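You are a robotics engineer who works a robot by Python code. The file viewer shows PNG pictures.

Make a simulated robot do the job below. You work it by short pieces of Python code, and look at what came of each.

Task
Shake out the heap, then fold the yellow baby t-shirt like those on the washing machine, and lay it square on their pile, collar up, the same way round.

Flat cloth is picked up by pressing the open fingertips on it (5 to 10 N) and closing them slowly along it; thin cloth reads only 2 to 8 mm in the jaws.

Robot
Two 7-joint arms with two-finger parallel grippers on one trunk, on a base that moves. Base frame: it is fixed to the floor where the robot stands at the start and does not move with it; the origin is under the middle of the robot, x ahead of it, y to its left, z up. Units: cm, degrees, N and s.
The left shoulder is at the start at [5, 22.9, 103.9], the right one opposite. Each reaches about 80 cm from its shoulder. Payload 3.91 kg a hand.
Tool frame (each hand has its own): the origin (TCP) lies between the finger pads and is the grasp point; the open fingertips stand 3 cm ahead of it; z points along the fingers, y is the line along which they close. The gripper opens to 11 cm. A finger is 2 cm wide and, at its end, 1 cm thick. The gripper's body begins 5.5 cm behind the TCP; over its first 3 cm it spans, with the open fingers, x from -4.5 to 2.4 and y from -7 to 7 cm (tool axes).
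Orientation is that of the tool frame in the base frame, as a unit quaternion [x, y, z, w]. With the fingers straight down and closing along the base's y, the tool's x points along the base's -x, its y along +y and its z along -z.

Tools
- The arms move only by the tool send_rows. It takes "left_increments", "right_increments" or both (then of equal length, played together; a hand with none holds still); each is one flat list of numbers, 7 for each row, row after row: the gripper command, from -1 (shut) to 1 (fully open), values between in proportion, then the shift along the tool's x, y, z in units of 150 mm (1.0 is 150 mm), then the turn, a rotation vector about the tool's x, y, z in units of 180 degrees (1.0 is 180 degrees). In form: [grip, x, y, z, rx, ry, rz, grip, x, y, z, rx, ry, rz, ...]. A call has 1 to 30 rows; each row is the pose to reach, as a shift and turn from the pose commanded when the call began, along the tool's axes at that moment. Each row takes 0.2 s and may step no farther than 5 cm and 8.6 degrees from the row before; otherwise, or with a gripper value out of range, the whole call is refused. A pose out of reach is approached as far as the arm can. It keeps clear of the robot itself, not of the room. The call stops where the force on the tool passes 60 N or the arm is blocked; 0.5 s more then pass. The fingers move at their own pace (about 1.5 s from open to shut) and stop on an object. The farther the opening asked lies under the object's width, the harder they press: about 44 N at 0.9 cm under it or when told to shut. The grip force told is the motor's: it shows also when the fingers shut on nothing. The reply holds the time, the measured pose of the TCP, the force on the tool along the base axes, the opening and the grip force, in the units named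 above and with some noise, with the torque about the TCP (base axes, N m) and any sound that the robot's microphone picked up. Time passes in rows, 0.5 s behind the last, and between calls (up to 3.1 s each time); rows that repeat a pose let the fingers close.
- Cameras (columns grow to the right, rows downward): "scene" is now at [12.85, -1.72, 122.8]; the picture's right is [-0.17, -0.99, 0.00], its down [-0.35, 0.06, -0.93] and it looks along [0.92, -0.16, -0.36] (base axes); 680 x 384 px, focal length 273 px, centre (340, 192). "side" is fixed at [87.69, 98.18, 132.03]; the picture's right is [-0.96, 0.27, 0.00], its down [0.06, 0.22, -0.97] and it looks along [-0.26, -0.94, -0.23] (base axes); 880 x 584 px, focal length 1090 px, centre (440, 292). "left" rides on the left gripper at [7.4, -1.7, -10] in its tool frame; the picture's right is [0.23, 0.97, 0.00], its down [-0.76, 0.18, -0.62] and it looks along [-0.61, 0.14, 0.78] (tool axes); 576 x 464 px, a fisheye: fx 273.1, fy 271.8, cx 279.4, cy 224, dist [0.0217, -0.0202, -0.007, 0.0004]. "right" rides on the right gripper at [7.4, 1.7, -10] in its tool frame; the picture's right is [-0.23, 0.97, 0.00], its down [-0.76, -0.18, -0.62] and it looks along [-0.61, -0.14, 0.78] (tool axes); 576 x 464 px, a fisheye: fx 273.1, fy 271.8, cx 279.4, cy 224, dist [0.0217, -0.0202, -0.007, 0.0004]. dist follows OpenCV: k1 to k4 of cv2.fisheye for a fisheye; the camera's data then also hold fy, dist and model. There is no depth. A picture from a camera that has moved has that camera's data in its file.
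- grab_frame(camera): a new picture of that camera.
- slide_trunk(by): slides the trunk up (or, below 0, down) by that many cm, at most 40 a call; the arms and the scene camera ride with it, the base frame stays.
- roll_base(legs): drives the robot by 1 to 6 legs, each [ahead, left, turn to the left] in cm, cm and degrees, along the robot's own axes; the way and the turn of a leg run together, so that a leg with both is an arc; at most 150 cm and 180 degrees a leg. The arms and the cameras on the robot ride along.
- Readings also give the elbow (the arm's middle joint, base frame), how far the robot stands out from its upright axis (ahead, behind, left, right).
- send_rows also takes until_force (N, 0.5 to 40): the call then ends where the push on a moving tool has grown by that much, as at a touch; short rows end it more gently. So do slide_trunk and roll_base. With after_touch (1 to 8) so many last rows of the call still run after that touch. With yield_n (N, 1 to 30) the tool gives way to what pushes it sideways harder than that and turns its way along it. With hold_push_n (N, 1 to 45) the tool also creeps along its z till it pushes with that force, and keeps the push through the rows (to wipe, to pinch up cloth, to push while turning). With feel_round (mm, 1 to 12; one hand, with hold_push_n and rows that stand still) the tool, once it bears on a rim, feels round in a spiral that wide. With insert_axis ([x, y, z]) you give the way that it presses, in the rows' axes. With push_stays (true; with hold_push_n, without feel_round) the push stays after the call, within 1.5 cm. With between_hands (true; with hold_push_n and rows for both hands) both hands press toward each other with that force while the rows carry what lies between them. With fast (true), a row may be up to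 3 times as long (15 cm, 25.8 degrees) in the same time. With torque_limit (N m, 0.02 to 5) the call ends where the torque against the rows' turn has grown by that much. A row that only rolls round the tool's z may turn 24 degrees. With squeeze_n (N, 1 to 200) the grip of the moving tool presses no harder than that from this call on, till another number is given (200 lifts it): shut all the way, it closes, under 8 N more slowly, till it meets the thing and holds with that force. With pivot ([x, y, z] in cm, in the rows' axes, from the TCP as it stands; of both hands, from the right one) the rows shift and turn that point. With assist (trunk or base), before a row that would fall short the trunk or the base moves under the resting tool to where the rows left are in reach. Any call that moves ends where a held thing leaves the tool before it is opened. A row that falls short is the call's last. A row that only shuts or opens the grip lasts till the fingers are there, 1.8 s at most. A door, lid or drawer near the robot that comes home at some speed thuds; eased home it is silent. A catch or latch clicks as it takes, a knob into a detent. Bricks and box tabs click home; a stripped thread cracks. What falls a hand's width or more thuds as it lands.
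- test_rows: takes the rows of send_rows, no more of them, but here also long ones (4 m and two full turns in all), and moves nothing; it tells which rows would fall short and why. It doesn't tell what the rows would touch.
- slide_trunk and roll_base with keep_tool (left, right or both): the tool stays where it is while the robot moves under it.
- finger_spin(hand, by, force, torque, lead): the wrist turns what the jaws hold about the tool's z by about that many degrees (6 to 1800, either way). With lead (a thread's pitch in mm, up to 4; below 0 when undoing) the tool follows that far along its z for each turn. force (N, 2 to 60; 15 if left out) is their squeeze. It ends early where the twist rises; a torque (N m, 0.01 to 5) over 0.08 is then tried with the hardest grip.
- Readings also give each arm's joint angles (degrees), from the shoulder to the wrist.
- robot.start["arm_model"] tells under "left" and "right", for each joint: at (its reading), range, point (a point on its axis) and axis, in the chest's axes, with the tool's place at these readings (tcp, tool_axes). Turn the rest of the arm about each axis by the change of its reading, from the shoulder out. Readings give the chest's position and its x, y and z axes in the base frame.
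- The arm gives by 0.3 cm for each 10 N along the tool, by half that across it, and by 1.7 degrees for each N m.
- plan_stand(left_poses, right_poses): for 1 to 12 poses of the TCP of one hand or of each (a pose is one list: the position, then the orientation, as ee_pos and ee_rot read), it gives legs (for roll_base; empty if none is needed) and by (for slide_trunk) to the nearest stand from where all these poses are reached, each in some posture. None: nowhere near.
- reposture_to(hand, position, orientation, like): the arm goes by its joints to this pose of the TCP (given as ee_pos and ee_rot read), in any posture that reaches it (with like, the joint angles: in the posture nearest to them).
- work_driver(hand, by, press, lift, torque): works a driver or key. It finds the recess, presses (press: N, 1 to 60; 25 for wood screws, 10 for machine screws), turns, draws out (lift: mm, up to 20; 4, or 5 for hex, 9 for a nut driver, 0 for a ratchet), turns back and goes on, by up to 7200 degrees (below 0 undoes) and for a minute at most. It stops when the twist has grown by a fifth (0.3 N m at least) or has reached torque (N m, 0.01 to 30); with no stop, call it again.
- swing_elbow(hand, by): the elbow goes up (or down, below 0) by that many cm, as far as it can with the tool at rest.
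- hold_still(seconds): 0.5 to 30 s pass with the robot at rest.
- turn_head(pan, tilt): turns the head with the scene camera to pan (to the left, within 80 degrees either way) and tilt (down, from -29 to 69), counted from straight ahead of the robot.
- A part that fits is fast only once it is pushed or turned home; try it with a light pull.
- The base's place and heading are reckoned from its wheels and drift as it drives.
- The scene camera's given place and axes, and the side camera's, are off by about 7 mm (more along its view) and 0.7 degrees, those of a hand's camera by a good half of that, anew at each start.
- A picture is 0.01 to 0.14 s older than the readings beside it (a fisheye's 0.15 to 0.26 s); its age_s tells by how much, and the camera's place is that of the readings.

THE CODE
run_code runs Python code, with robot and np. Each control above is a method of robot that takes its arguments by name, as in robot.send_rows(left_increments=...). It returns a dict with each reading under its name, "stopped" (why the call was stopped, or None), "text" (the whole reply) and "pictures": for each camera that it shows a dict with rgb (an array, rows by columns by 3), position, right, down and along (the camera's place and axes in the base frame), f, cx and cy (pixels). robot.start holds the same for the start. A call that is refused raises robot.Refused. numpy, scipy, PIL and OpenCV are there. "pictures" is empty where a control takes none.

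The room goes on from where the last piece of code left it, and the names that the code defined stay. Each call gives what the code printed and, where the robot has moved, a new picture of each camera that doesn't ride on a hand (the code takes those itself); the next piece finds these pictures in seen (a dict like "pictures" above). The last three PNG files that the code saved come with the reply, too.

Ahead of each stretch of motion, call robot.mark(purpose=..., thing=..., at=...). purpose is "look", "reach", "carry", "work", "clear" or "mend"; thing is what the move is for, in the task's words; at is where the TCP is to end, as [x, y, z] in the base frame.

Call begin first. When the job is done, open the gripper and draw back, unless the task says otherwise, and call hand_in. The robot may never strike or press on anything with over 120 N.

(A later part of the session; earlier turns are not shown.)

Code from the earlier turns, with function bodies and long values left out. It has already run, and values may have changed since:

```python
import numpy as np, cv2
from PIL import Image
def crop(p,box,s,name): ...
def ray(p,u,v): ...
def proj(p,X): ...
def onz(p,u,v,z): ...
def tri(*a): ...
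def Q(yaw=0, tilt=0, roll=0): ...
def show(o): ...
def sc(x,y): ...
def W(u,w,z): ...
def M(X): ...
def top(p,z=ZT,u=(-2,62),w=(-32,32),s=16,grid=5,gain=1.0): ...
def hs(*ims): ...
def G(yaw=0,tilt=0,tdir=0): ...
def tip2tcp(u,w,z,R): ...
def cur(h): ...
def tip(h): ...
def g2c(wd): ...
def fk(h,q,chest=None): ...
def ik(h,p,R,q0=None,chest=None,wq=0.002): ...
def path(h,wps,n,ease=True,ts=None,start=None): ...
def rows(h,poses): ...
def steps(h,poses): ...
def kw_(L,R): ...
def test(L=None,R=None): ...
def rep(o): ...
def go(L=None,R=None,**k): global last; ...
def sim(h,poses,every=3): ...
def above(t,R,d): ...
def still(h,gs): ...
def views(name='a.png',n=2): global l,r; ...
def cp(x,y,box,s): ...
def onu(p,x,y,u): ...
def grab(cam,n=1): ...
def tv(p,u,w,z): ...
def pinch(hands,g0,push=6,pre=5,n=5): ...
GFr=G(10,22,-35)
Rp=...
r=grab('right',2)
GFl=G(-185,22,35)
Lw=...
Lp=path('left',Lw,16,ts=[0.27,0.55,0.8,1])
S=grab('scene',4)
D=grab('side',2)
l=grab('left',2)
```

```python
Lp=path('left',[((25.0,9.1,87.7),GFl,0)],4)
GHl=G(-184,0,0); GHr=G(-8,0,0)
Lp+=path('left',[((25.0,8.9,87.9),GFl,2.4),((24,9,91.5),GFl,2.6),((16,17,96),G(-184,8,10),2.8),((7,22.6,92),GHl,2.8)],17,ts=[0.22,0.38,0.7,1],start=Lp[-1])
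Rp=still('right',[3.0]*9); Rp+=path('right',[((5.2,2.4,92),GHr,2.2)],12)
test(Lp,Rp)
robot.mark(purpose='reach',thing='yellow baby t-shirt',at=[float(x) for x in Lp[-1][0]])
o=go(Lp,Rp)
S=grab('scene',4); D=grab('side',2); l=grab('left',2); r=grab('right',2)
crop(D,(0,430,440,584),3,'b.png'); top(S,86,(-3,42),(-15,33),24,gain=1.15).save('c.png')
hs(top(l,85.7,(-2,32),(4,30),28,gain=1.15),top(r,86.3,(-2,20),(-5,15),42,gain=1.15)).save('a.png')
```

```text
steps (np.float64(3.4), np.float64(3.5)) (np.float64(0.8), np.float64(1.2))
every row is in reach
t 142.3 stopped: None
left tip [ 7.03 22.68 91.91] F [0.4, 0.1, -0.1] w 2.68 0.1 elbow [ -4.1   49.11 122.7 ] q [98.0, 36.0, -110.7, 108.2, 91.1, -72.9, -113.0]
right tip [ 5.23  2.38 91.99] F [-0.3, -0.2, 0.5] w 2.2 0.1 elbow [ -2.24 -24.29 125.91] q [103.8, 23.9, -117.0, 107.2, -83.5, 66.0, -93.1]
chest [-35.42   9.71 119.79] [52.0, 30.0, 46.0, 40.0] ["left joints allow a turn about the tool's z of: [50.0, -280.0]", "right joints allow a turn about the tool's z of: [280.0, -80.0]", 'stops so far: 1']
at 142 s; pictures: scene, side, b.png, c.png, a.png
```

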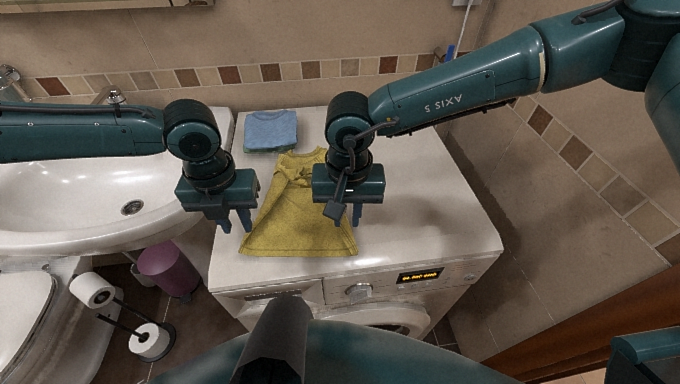

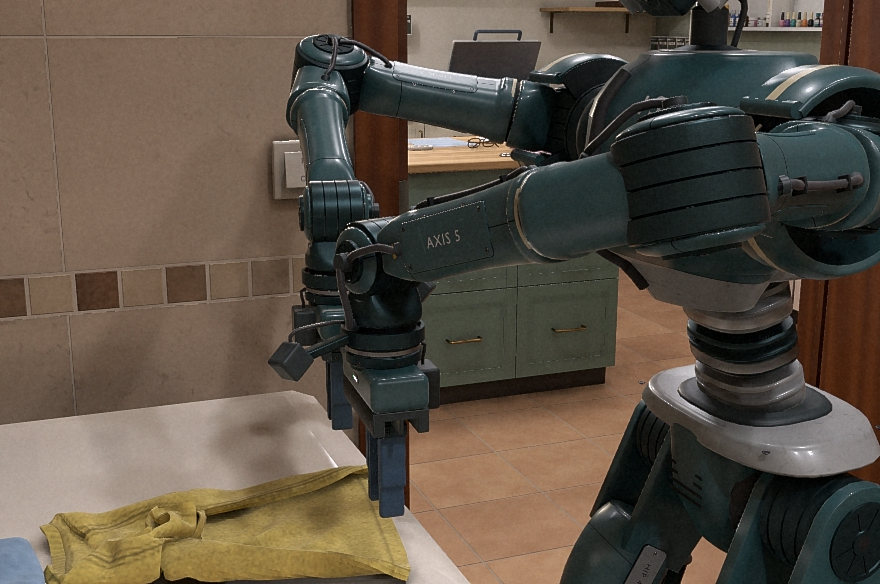

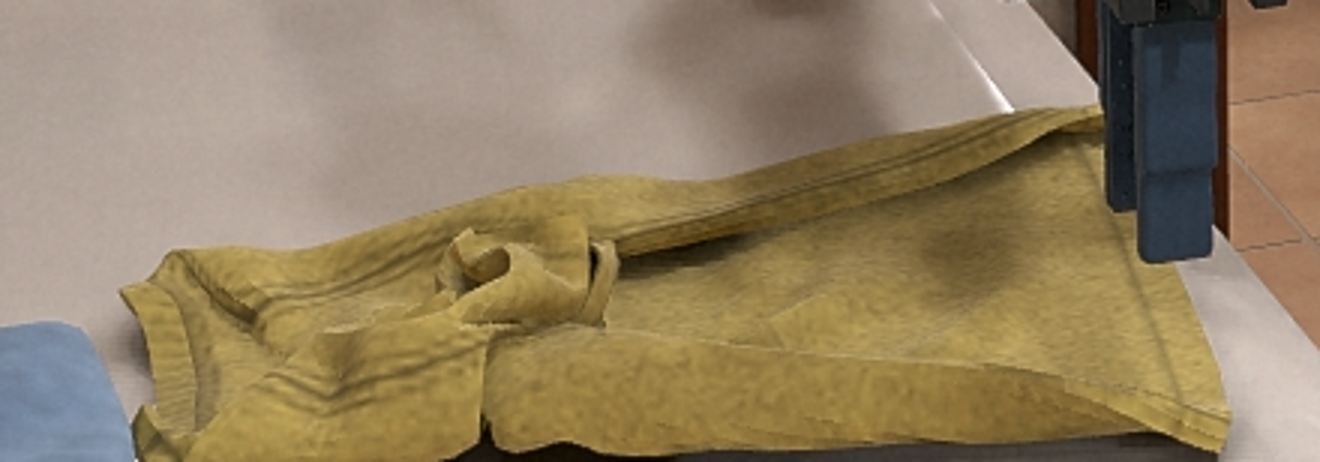

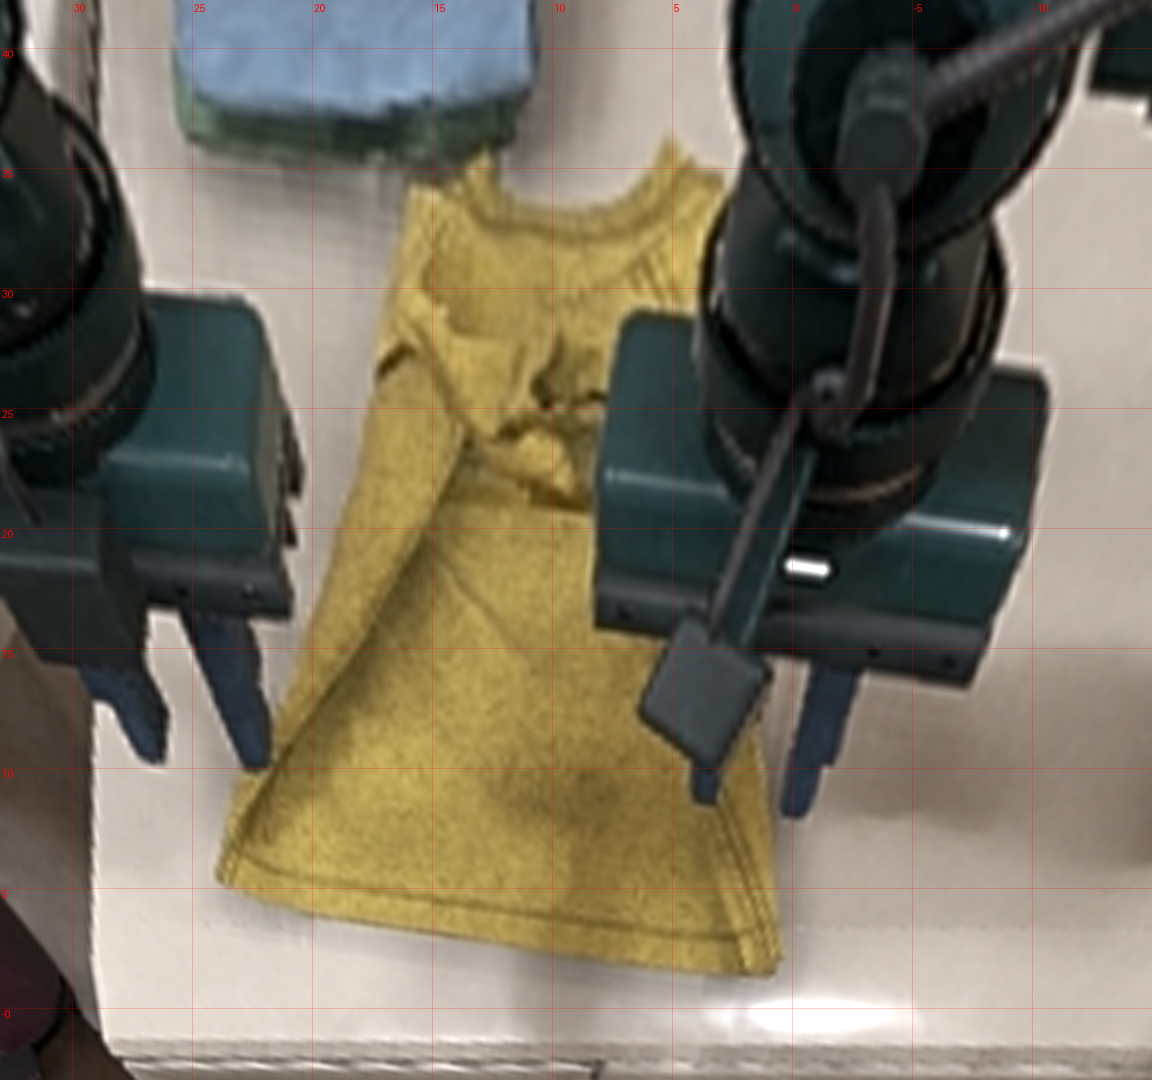

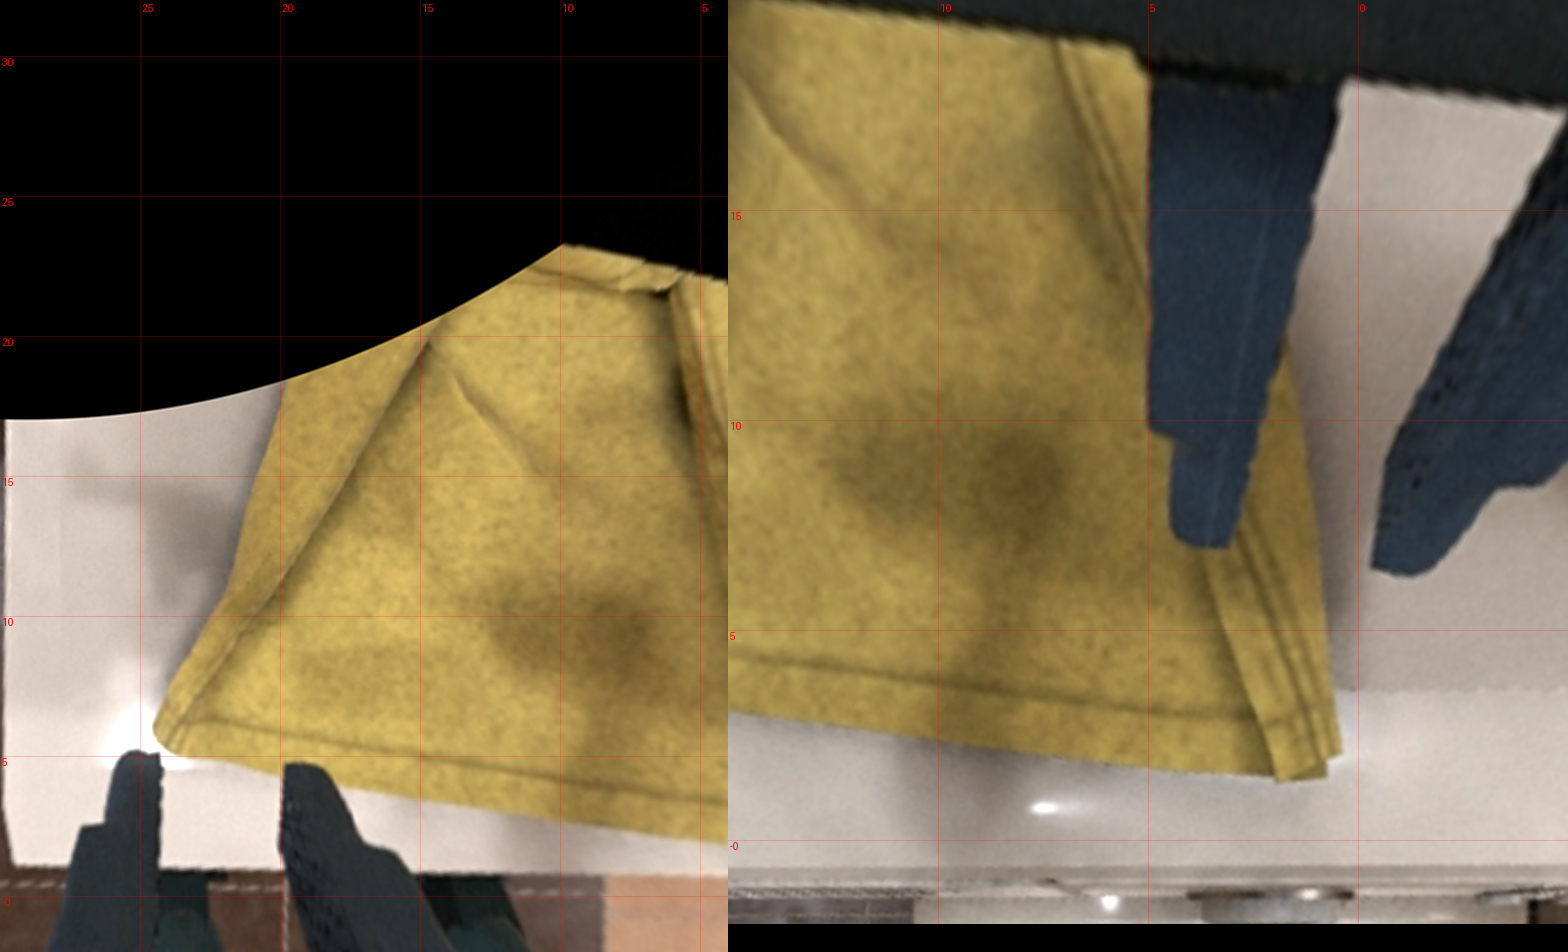

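```python
GHl=G(-203,0,0); GHr=G(12,0,0)
cl=np.array([7.8,22.75,85.85]); cr=np.array([5.0,2.65,85.6])
Lp=path('left',[(cl+[0,0,2.5],GHl,2.6),(cl,GHl,2.6)],9,ts=[0.6,1]); Rp=path('right',[(cr+[0,0,2.5],GHr,2.3),(cr,GHr,2.3)],9,ts=[0.6,1])
robot.mark(purpose='reach',thing='yellow baby t-shirt',at=[float(x) for x in Rp[-1][0]])
o=go(Lp,Rp)
l=grab('left',2); r=grab('right',2); D=grab('side',2)
hs(*[Image.fromarray(p['rgb']).crop((190,80,370,240)).resize((810,720),Image.BICUBIC) for p in (l,r)]).save('a.png'); crop(D,(280,440,440,584),7,'b.png')
```

```text
t 144.5 stopped: None
left tip [ 7.79 22.74 85.86] F [0.5, -0.2, -0.1] w 2.68 0.0 elbow [ -3.37  48.23 119.41] q [90.7, 34.0, -113.1, 103.0, 85.3, -67.7, -132.9]
right tip [ 4.95  2.64 85.64] F [0.0, 0.1, 0.4] w 2.2 0.2 elbow [ -1.08 -22.72 122.27] q [96.8, 20.7, -121.1, 103.7, -90.3, 61.0, -111.1]
chest [-35.42   9.7  119.84] [53.0, 30.0, 46.0, 38.0] ["left joints allow a turn about the tool's z of: [40.0, -300.0]", "right joints allow a turn about the tool's z of: [280.0, -60.0]", 'stops so far: 1']
at 144 s; pictures: scene, side, a.png, b.png
```

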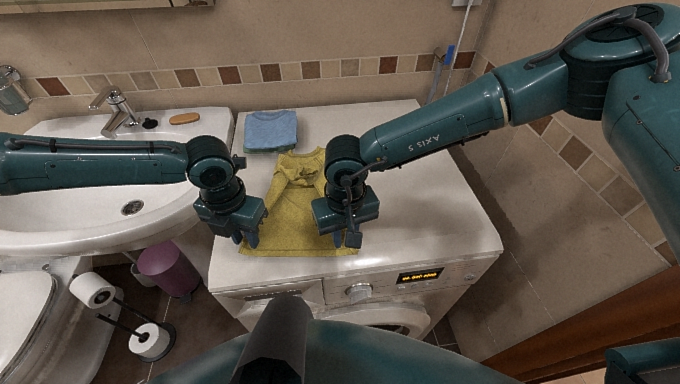

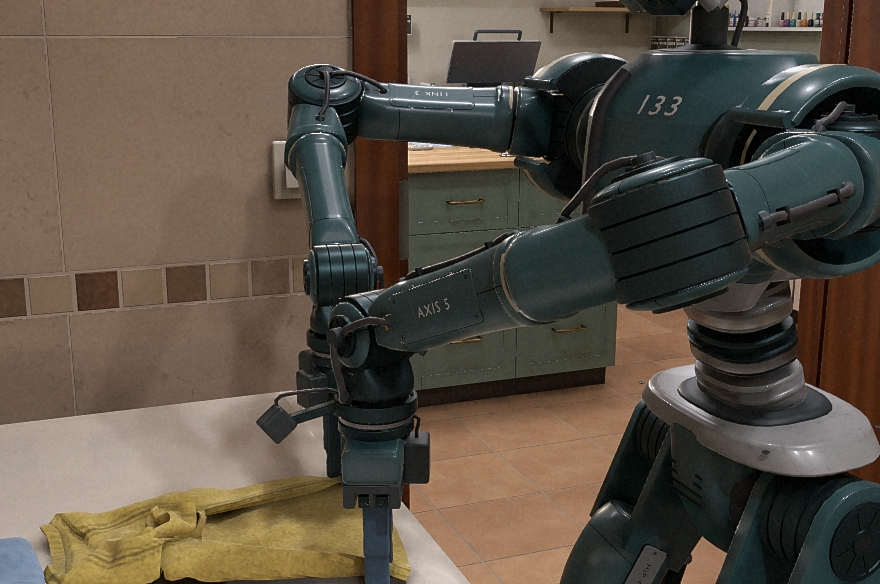

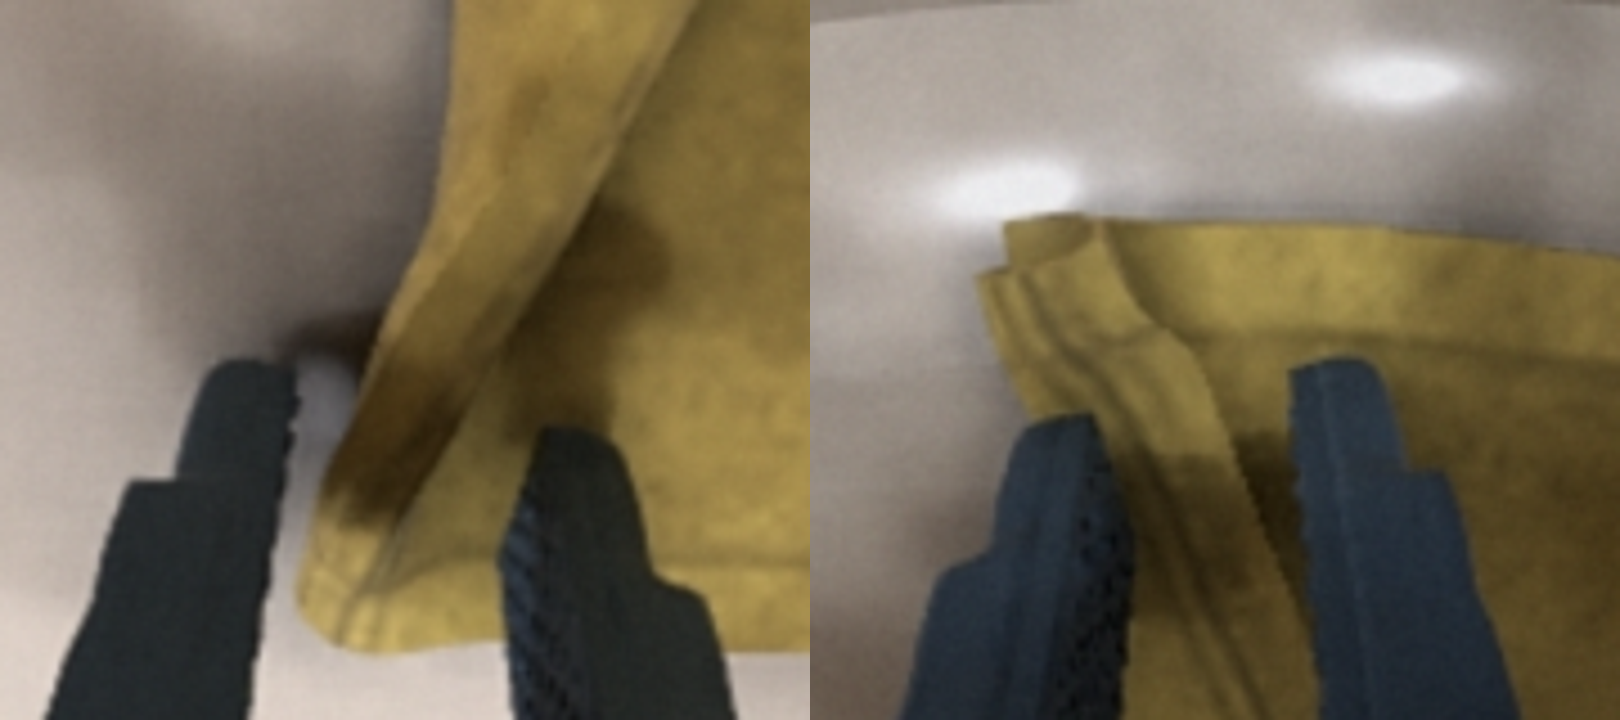

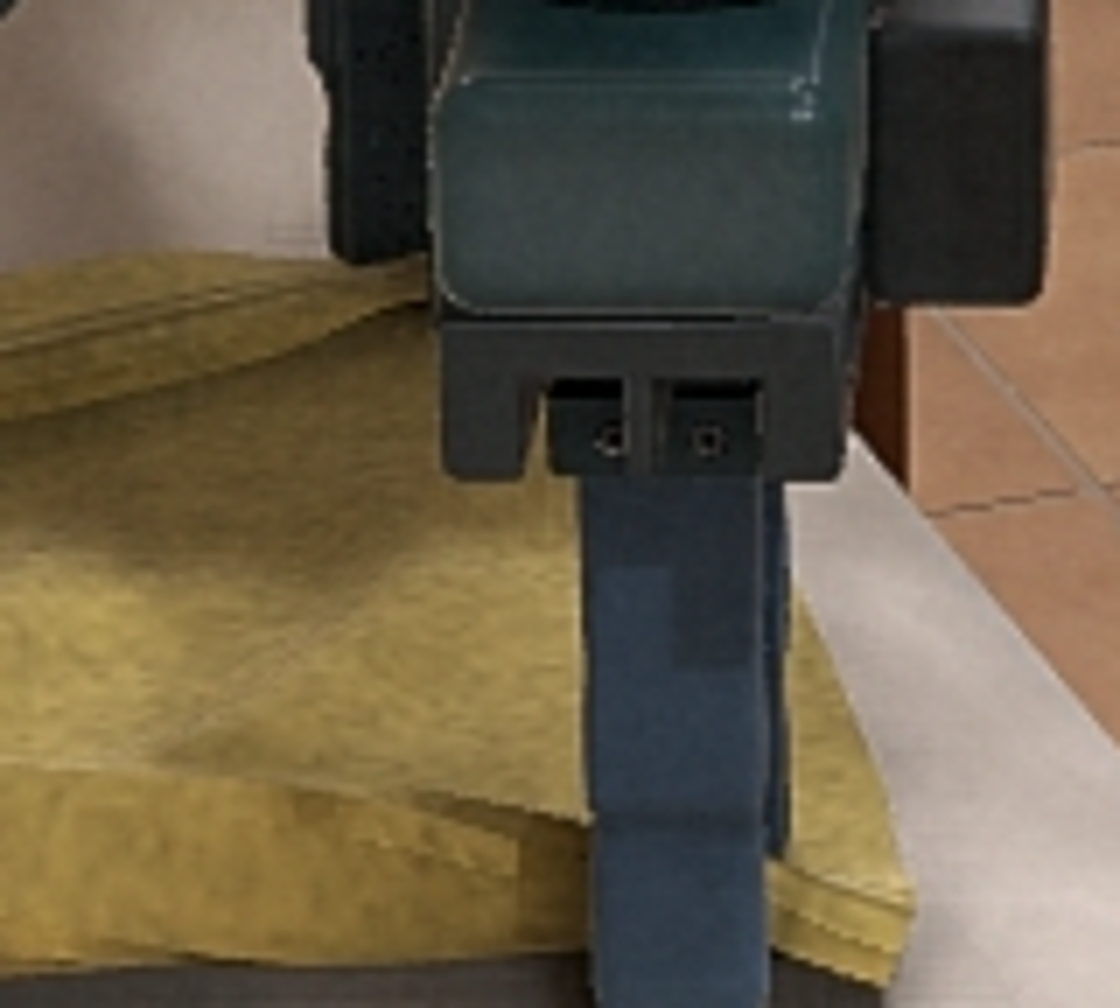

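```python
tl0=tip('left'); tr0=tip('right')
Lp=path('left',[(tl0+[0,0,-0.05],GHl,0)],6,ease=False); Rp=path('right',[(tr0+[0.1,-0.6,-0.12],GHr,0)],6,ease=False)
Lp+=[Lp[-1]]; Rp+=[Rp[-1]]
robot.mark(purpose='work',thing='yellow baby t-shirt',at=[float(x) for x in Rp[-1][0]])
o=go(Lp,Rp)
if min(o['left_gripper_width'],o['right_gripper_width'])>0.12:
    o=go(path('left',[((7.7,22.5,87.0),G(-200,22,-90),0)],6),path('right',[((5.0,3.4,87.4),G(10,6,-90),0)],6))
l=grab('left',2); r=grab('right',2); D=grab('side',2); S=grab('scene',2)
hs(*[Image.fromarray(p['rgb']).crop((160,40,400,250)).resize((800,700),Image.BICUBIC) for p in (l,r)]).save('a.png'); crop(D,(240,440,440,584),6,'b.png')
```

```text
t 146.0 stopped: None
left tip [ 7.79 22.72 85.84] F [0.2, -0.3, 1.2] w 0.23 44.0 elbow [ -3.37  48.1  119.32] q [90.6, 33.9, -113.0, 103.0, 85.1, -67.7, -132.4]
right tip [ 5.05  2.1  85.53] F [-0.2, 0.6, 1.6] w 0.23 9.6 elbow [ -1.32 -23.29 122.31] q [96.8, 21.7, -121.3, 104.0, -90.7, 60.6, -111.7]
chest [-35.44   9.7  119.84] [53.0, 30.0, 46.0, 39.0] ["left joints allow a turn about the tool's z of: [40.0, -300.0]", "right joints allow a turn about the tool's z of: [280.0, -60.0]", 'stops so far: 1']
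t 147.6 stopped: None
left tip [ 7.72 22.48 86.94] F [0.1, 0.0, -0.2] w 0.23 44.6 elbow [ -8.1   54.14 117.4 ] q [85.9, 48.0, -107.6, 105.7, 95.1, -52.7, -146.9]
right tip [ 5.06  3.31 87.35] F [0.1, 0.0, -0.3] w 0.23 9.1 elbow [ -0.63 -20.36 123.42] q [99.1, 16.1, -120.0, 101.6, -86.9, 67.2, -108.3]
chest [-35.41   9.71 119.61] [53.0, 30.0, 52.0, 36.0] ["left joints allow a turn about the tool's z of: [20.0, -320.0]", "right joints allow a turn about the tool's z of: [290.0, -60.0]", 'stops so far: 1']
at 148 s; pictures: scene, side, a.png, b.png
```

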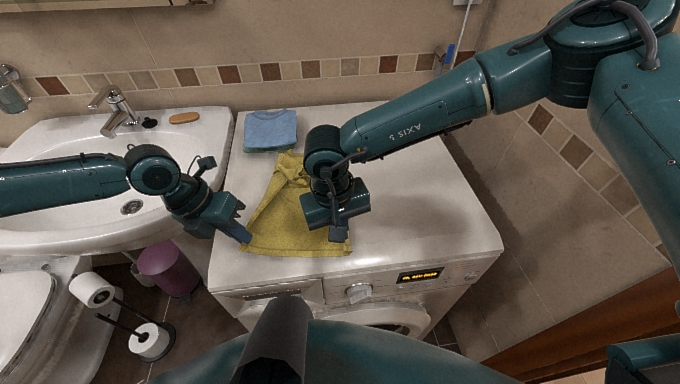

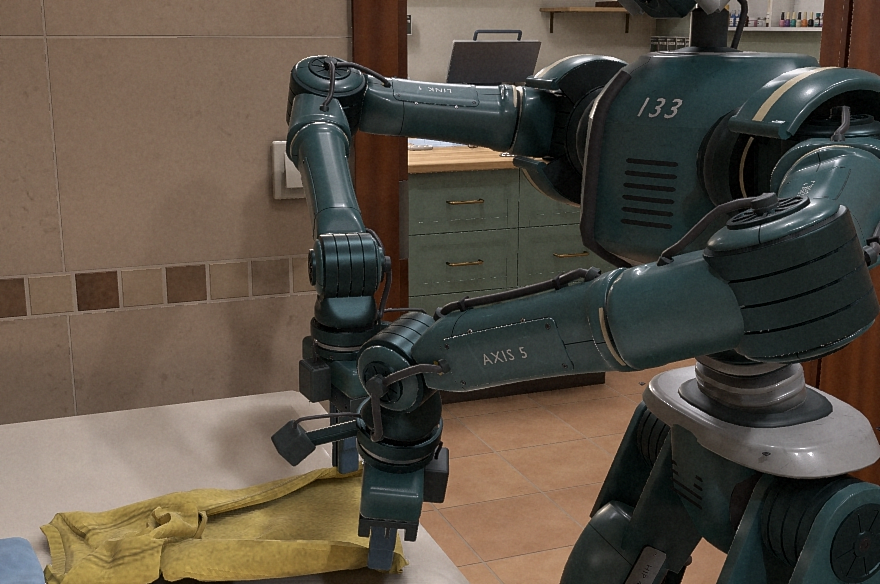

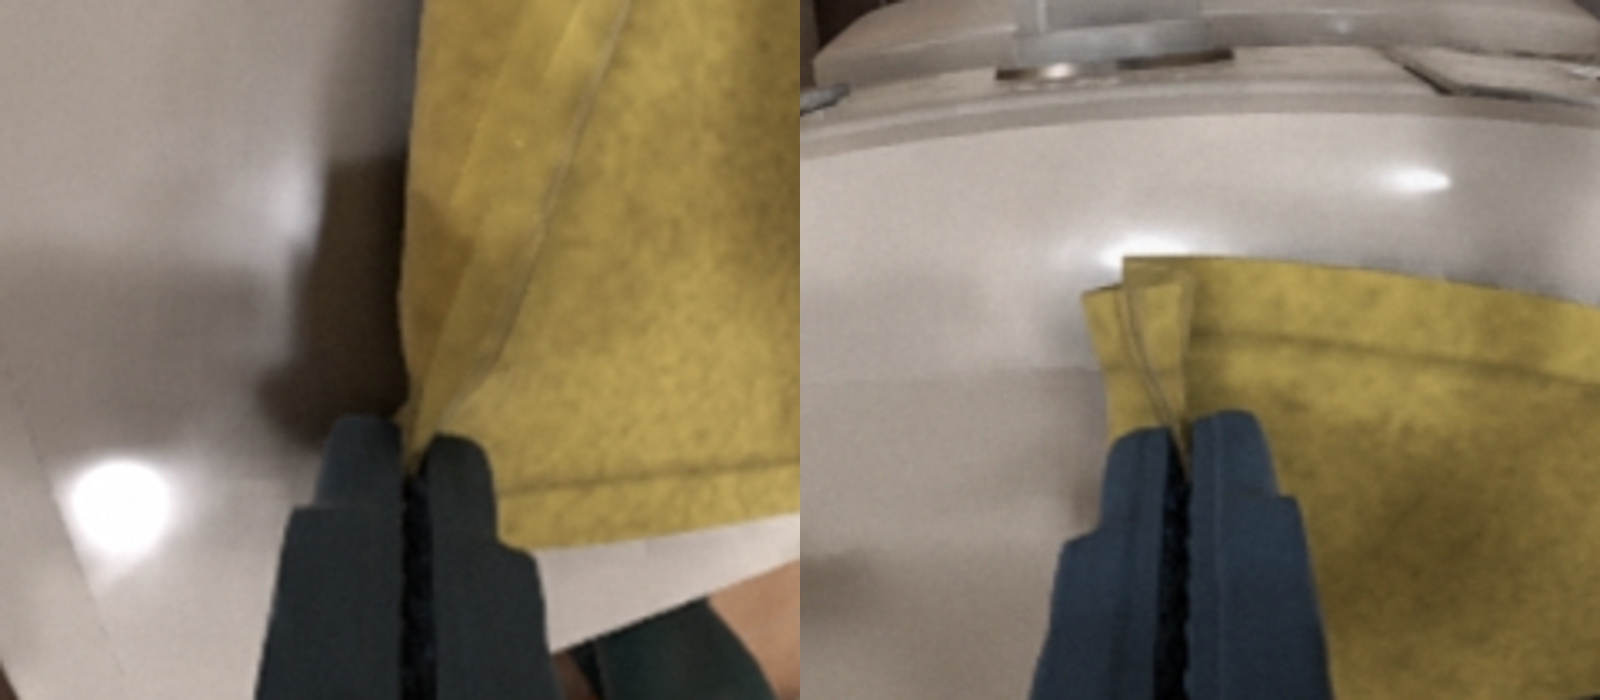

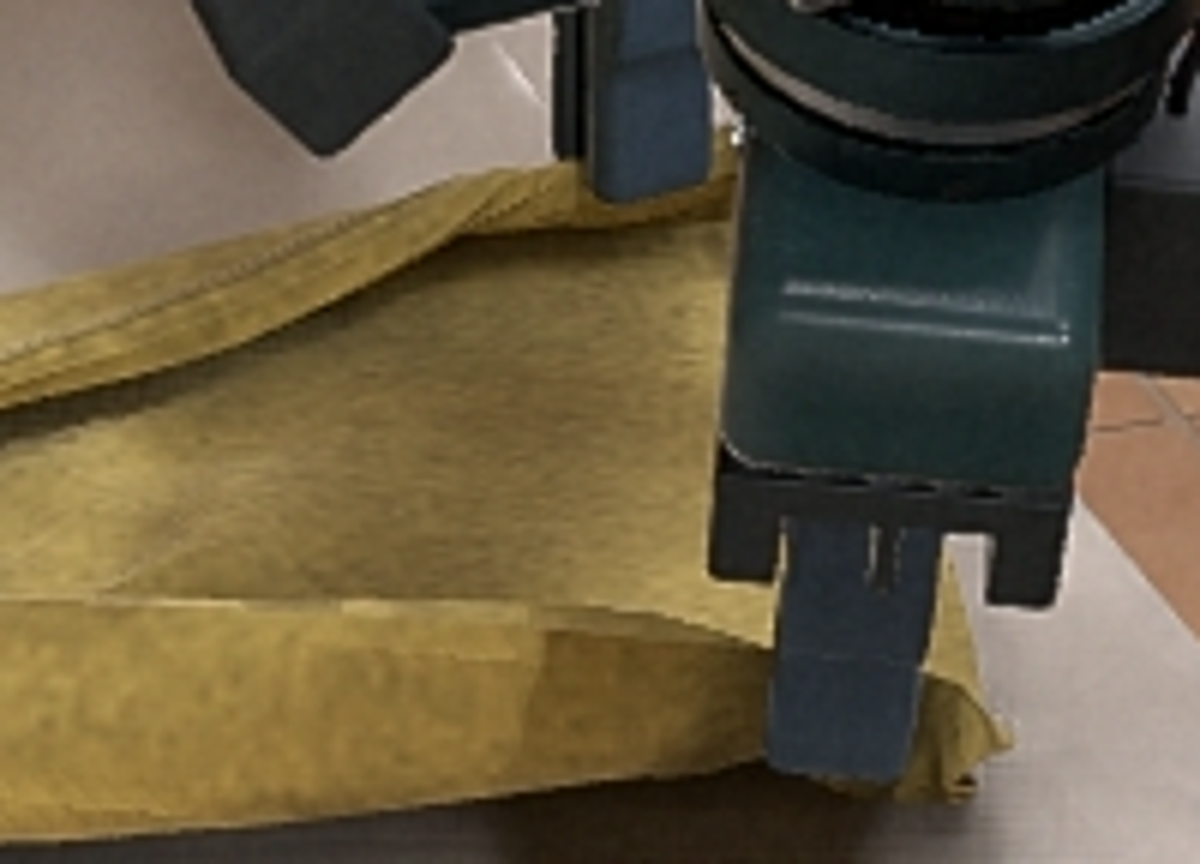

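```python
GRf=G(0,20,-80)
Rp=path('right',[((5.0,5.0,87.7),G(5,13,-85),0),((5.1,6.7,86.4),GRf,0)],8)
Lp=path('left',[((7.7,22.5,86.5),G(-195,32,-90),0)],8)
test(Lp,Rp)
robot.mark(purpose='work',thing='yellow baby t-shirt',at=[float(x) for x in Rp[-1][0]])
o=go(Lp,Rp)
r=grab('right',2); S=grab('scene',3)
hs(top(S,86,(-3,38),(-5,27),22,gain=1.15),top(r,86,(-3,38),(-5,27),22,gain=1.15)).save('a.png')
```

```text
steps (np.float64(0.1), np.float64(1.8)) (np.float64(0.8), np.float64(2.8))
every row is in reach
t 149.5 stopped: None
left tip [ 7.68 22.46 86.55] F [0.0, 0.3, -0.5] w 0.23 43.9 elbow [-10.31  55.99 115.6 ] q [79.9, 53.0, -103.9, 104.5, 103.0, -46.0, -153.7]
right tip [ 5.08  6.76 86.43] F [0.3, 0.7, -0.4] w 0.23 9.4 elbow [  0.21 -11.17 122.8 ] q [97.9, -1.0, -122.3, 90.7, -85.8, 77.5, -91.7]
chest [-35.42   9.73 119.61] [53.0, 30.0, 53.0, 30.0] ["left joints allow a turn about the tool's z of: [20.0, -350.0]", "right joints allow a turn about the tool's z of: [270.0, -80.0]", 'stops so far: 1']
at 150 s; pictures: scene, side, a.png
```

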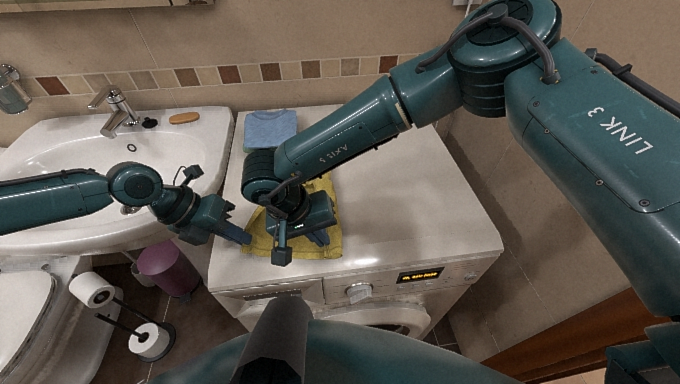

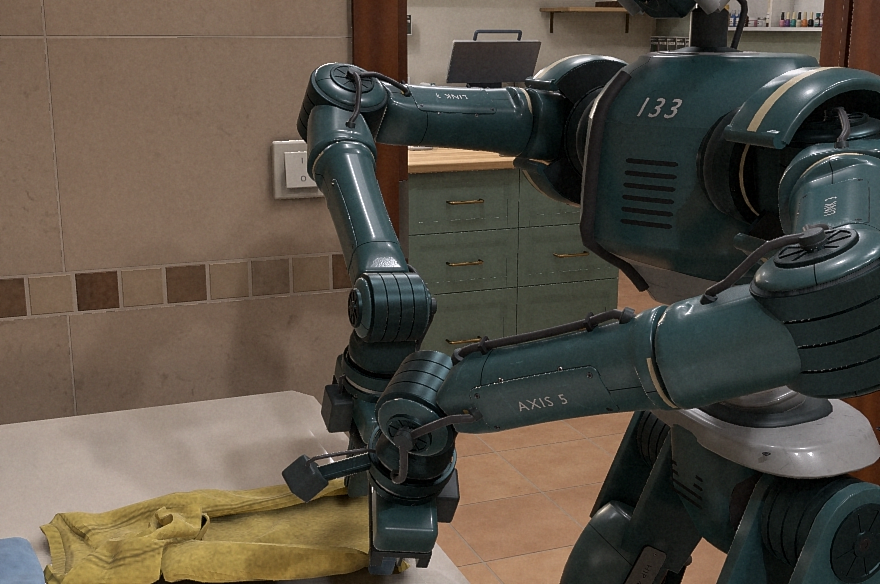

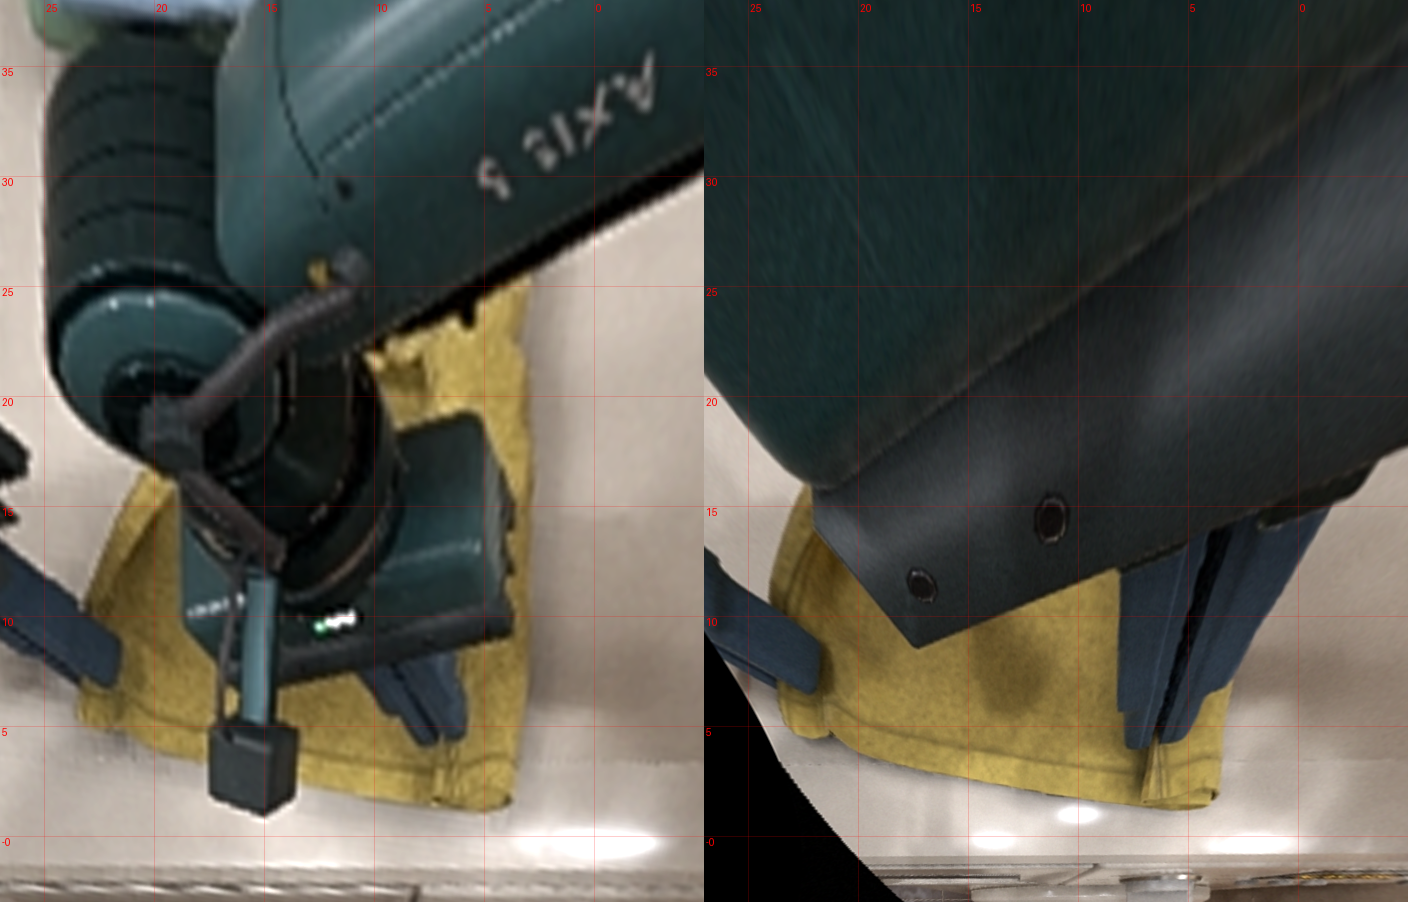

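```python
Rp=path('right',[((5.1,7.6,86.2),GRf,0)],3)
Rp+=path('right',[((5.1,8.2,86.4),GRf,2.0),((5,8.8,89.5),G(0,14,-80),2.4),((6,0,94),G(-10,3,0),2.8),((6,-9,95),G(-25,4,60),3.0)],15,ts=[0.22,0.42,0.72,1],start=Rp[-1])
GLf=G(-184,16,100)
Lp=still('left',[0]*11)
Lp+=path('left',[((7.4,20.5,88.6),G(-192,18,-90),0),((7.0,17,88.9),G(-188,0,0),0),((6.7,14.2,86.9),GLf,0)],14,ts=[0.33,0.66,1])
Rp+=[Rp[-1]]*(len(Lp)-len(Rp))
test(Lp,Rp); sim('right',Rp[:18],6)
robot.mark(purpose='work',thing='yellow baby t-shirt',at=[float(x) for x in Lp[-1][0]])
o=go(Lp,Rp)
l=grab('left',2); S=grab('scene',3); r=grab('right',2)
hs(top(S,86,(-3,38),(-3,25),18,gain=1.15),top(l,86,(-3,38),(-3,25),18,gain=1.15),top(r,86,(-3,38),(-3,25),18,gain=1.15)).save('a.png')
```

```text
steps (np.float64(1.3), np.float64(5.0)) (np.float64(3.6), np.float64(4.8))
every row is in reach
right 5 err 0.00 [  97.   -3. -122.   89.  -85.   78.  -92.] elbow [  0.21 -10.17 122.43] wrist [  3.8   15.34 106.94]
right 11 err 0.00 [ 105.   19. -116.  106.  -84.   70.  -91.] elbow [ -1.57 -21.84 126.6 ] wrist [  4.79   5.12 114.91]
right 17 err 0.00 [ 110.   47. -119.  115.  -84.   68.  -92.] elbow [ -9.37 -34.92 126.2 ] wrist [  5.24 -10.33 116.95]
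t 159.9 stopped: None
left tip [ 6.68 14.2  86.86] F [0.2, 0.1, -0.1] w 0.23 44.7 elbow [  0.74  34.72 120.32] q [93.0, 7.7, -115.1, 88.2, 93.9, -81.5, -105.0]
right tip [ 5.94 -9.01 94.98] F [0.0, -0.1, 0.1] w 3.07 0.0 elbow [ -9.4  -34.9  126.39] q [110.4, 47.0, -119.9, 115.6, -83.9, 67.0, -91.1]
chest [-35.42   9.73 119.57] [53.0, 30.0, 32.0, 51.0] ["left joints allow a turn about the tool's z of: [60.0, -290.0]", "right joints allow a turn about the tool's z of: [270.0, -80.0]", 'stops so far: 1']
at 160 s; pictures: scene, side, a.png
```

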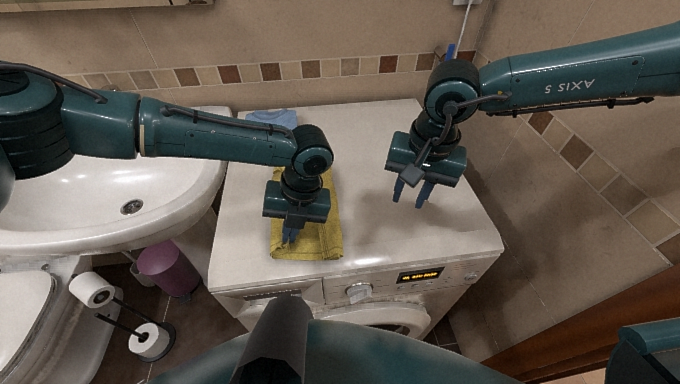

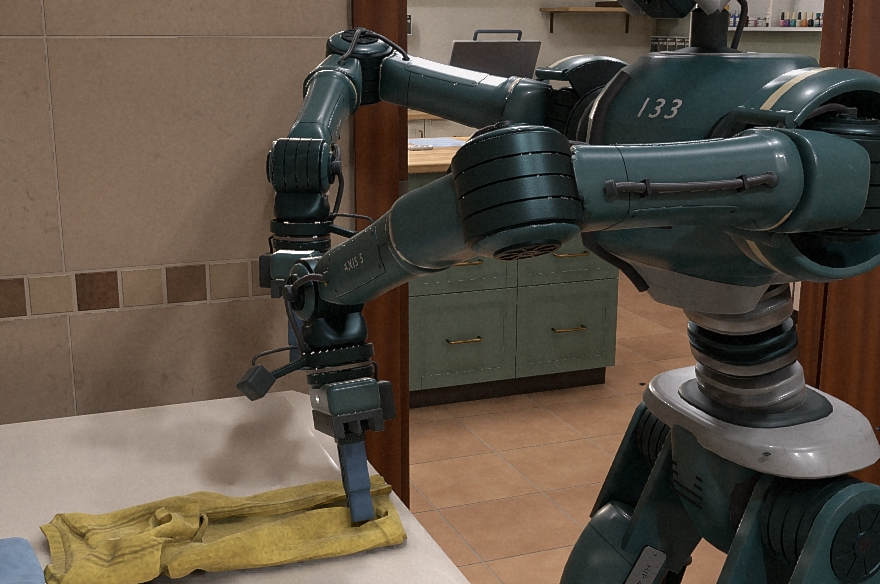

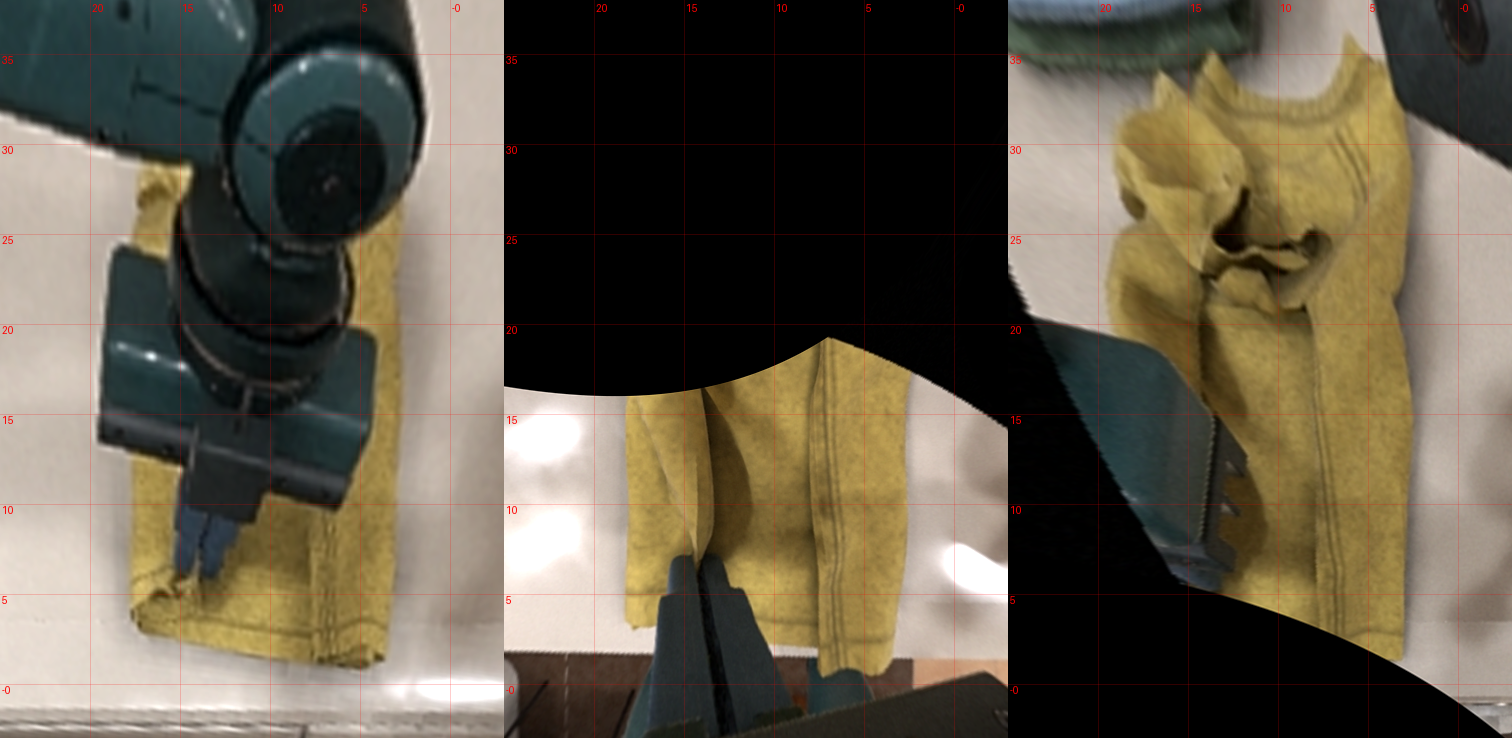

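```python
Lp=path('left',[((6.5,13.5,86.6),GLf,0)],3)
GML=G(-98,18,-98); GMR=G(-98,18,82)
Lp+=path('left',[((6.5,12.9,86.8),GLf,2.0),((6.4,12.3,90),G(-180,12,100),2.4),((4.2,19.5,95),GML,3.2)],21,ts=[0.17,0.32,1],start=Lp[-1])
Rp=still('right',[3.0]*10); Rp+=path('right',[((3,-1,95),G(-92,14,85),3.2)],14)
test(Lp,Rp); sim('right',Rp,12)
robot.mark(purpose='reach',thing='yellow baby t-shirt',at=[float(x) for x in Lp[-1][0]])
o=go(Lp,Rp)
l=grab('left',2); S=grab('scene',4); r=grab('right',2); D=grab('side',2)
hs(top(S,86,(-3,38),(-3,25),18,gain=1.15),top(l,86,(-3,38),(-3,25),18,gain=1.15),top(r,86,(-3,38),(-3,25),18,gain=1.15)).save('a.png')
crop(D,(0,430,440,584),3,'b.png'); crop(S,(255,135,365,275),8,'c.png')
```

```text
steps (np.float64(1.7), np.float64(7.5)) (np.float64(0.7), np.float64(6.0))
every row is in reach
right 11 err 0.00 [ 110.   47. -120.  116.  -83.   67.  -87.] elbow [ -9.22 -34.7  126.45] wrist [  5.09 -10.05 116.91]
right 23 err 0.00 [ 110.   42. -119.  120.  -81.   56.  -16.] elbow [ -7.46 -32.67 126.78] wrist [  2.53  -6.31 116.34]
t 165.2 stopped: None
left tip [ 4.21 19.43 95.03] F [0.4, 0.1, -0.7] w 3.25 0.0 elbow [ -6.82  52.81 122.61] q [98.2, 44.5, -107.2, 114.8, 100.1, -62.0, -31.3]
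right tip [ 2.9  -1.01 95.  ] F [0.0, -0.5, 0.1] w 3.07 0.0 elbow [ -7.47 -32.7  126.8 ] q [108.9, 41.8, -118.9, 120.2, -82.3, 55.7, -15.7]
chest [-35.42   9.7  119.83] [46.0, 30.0, 50.0, 49.0] ["left joints allow a turn about the tool's z of: [140.0, -220.0]", "right joints allow a turn about the tool's z of: [200.0, -150.0]", 'stops so far: 1']
at 165 s; pictures: scene, side, a.png, b.png, c.png
```

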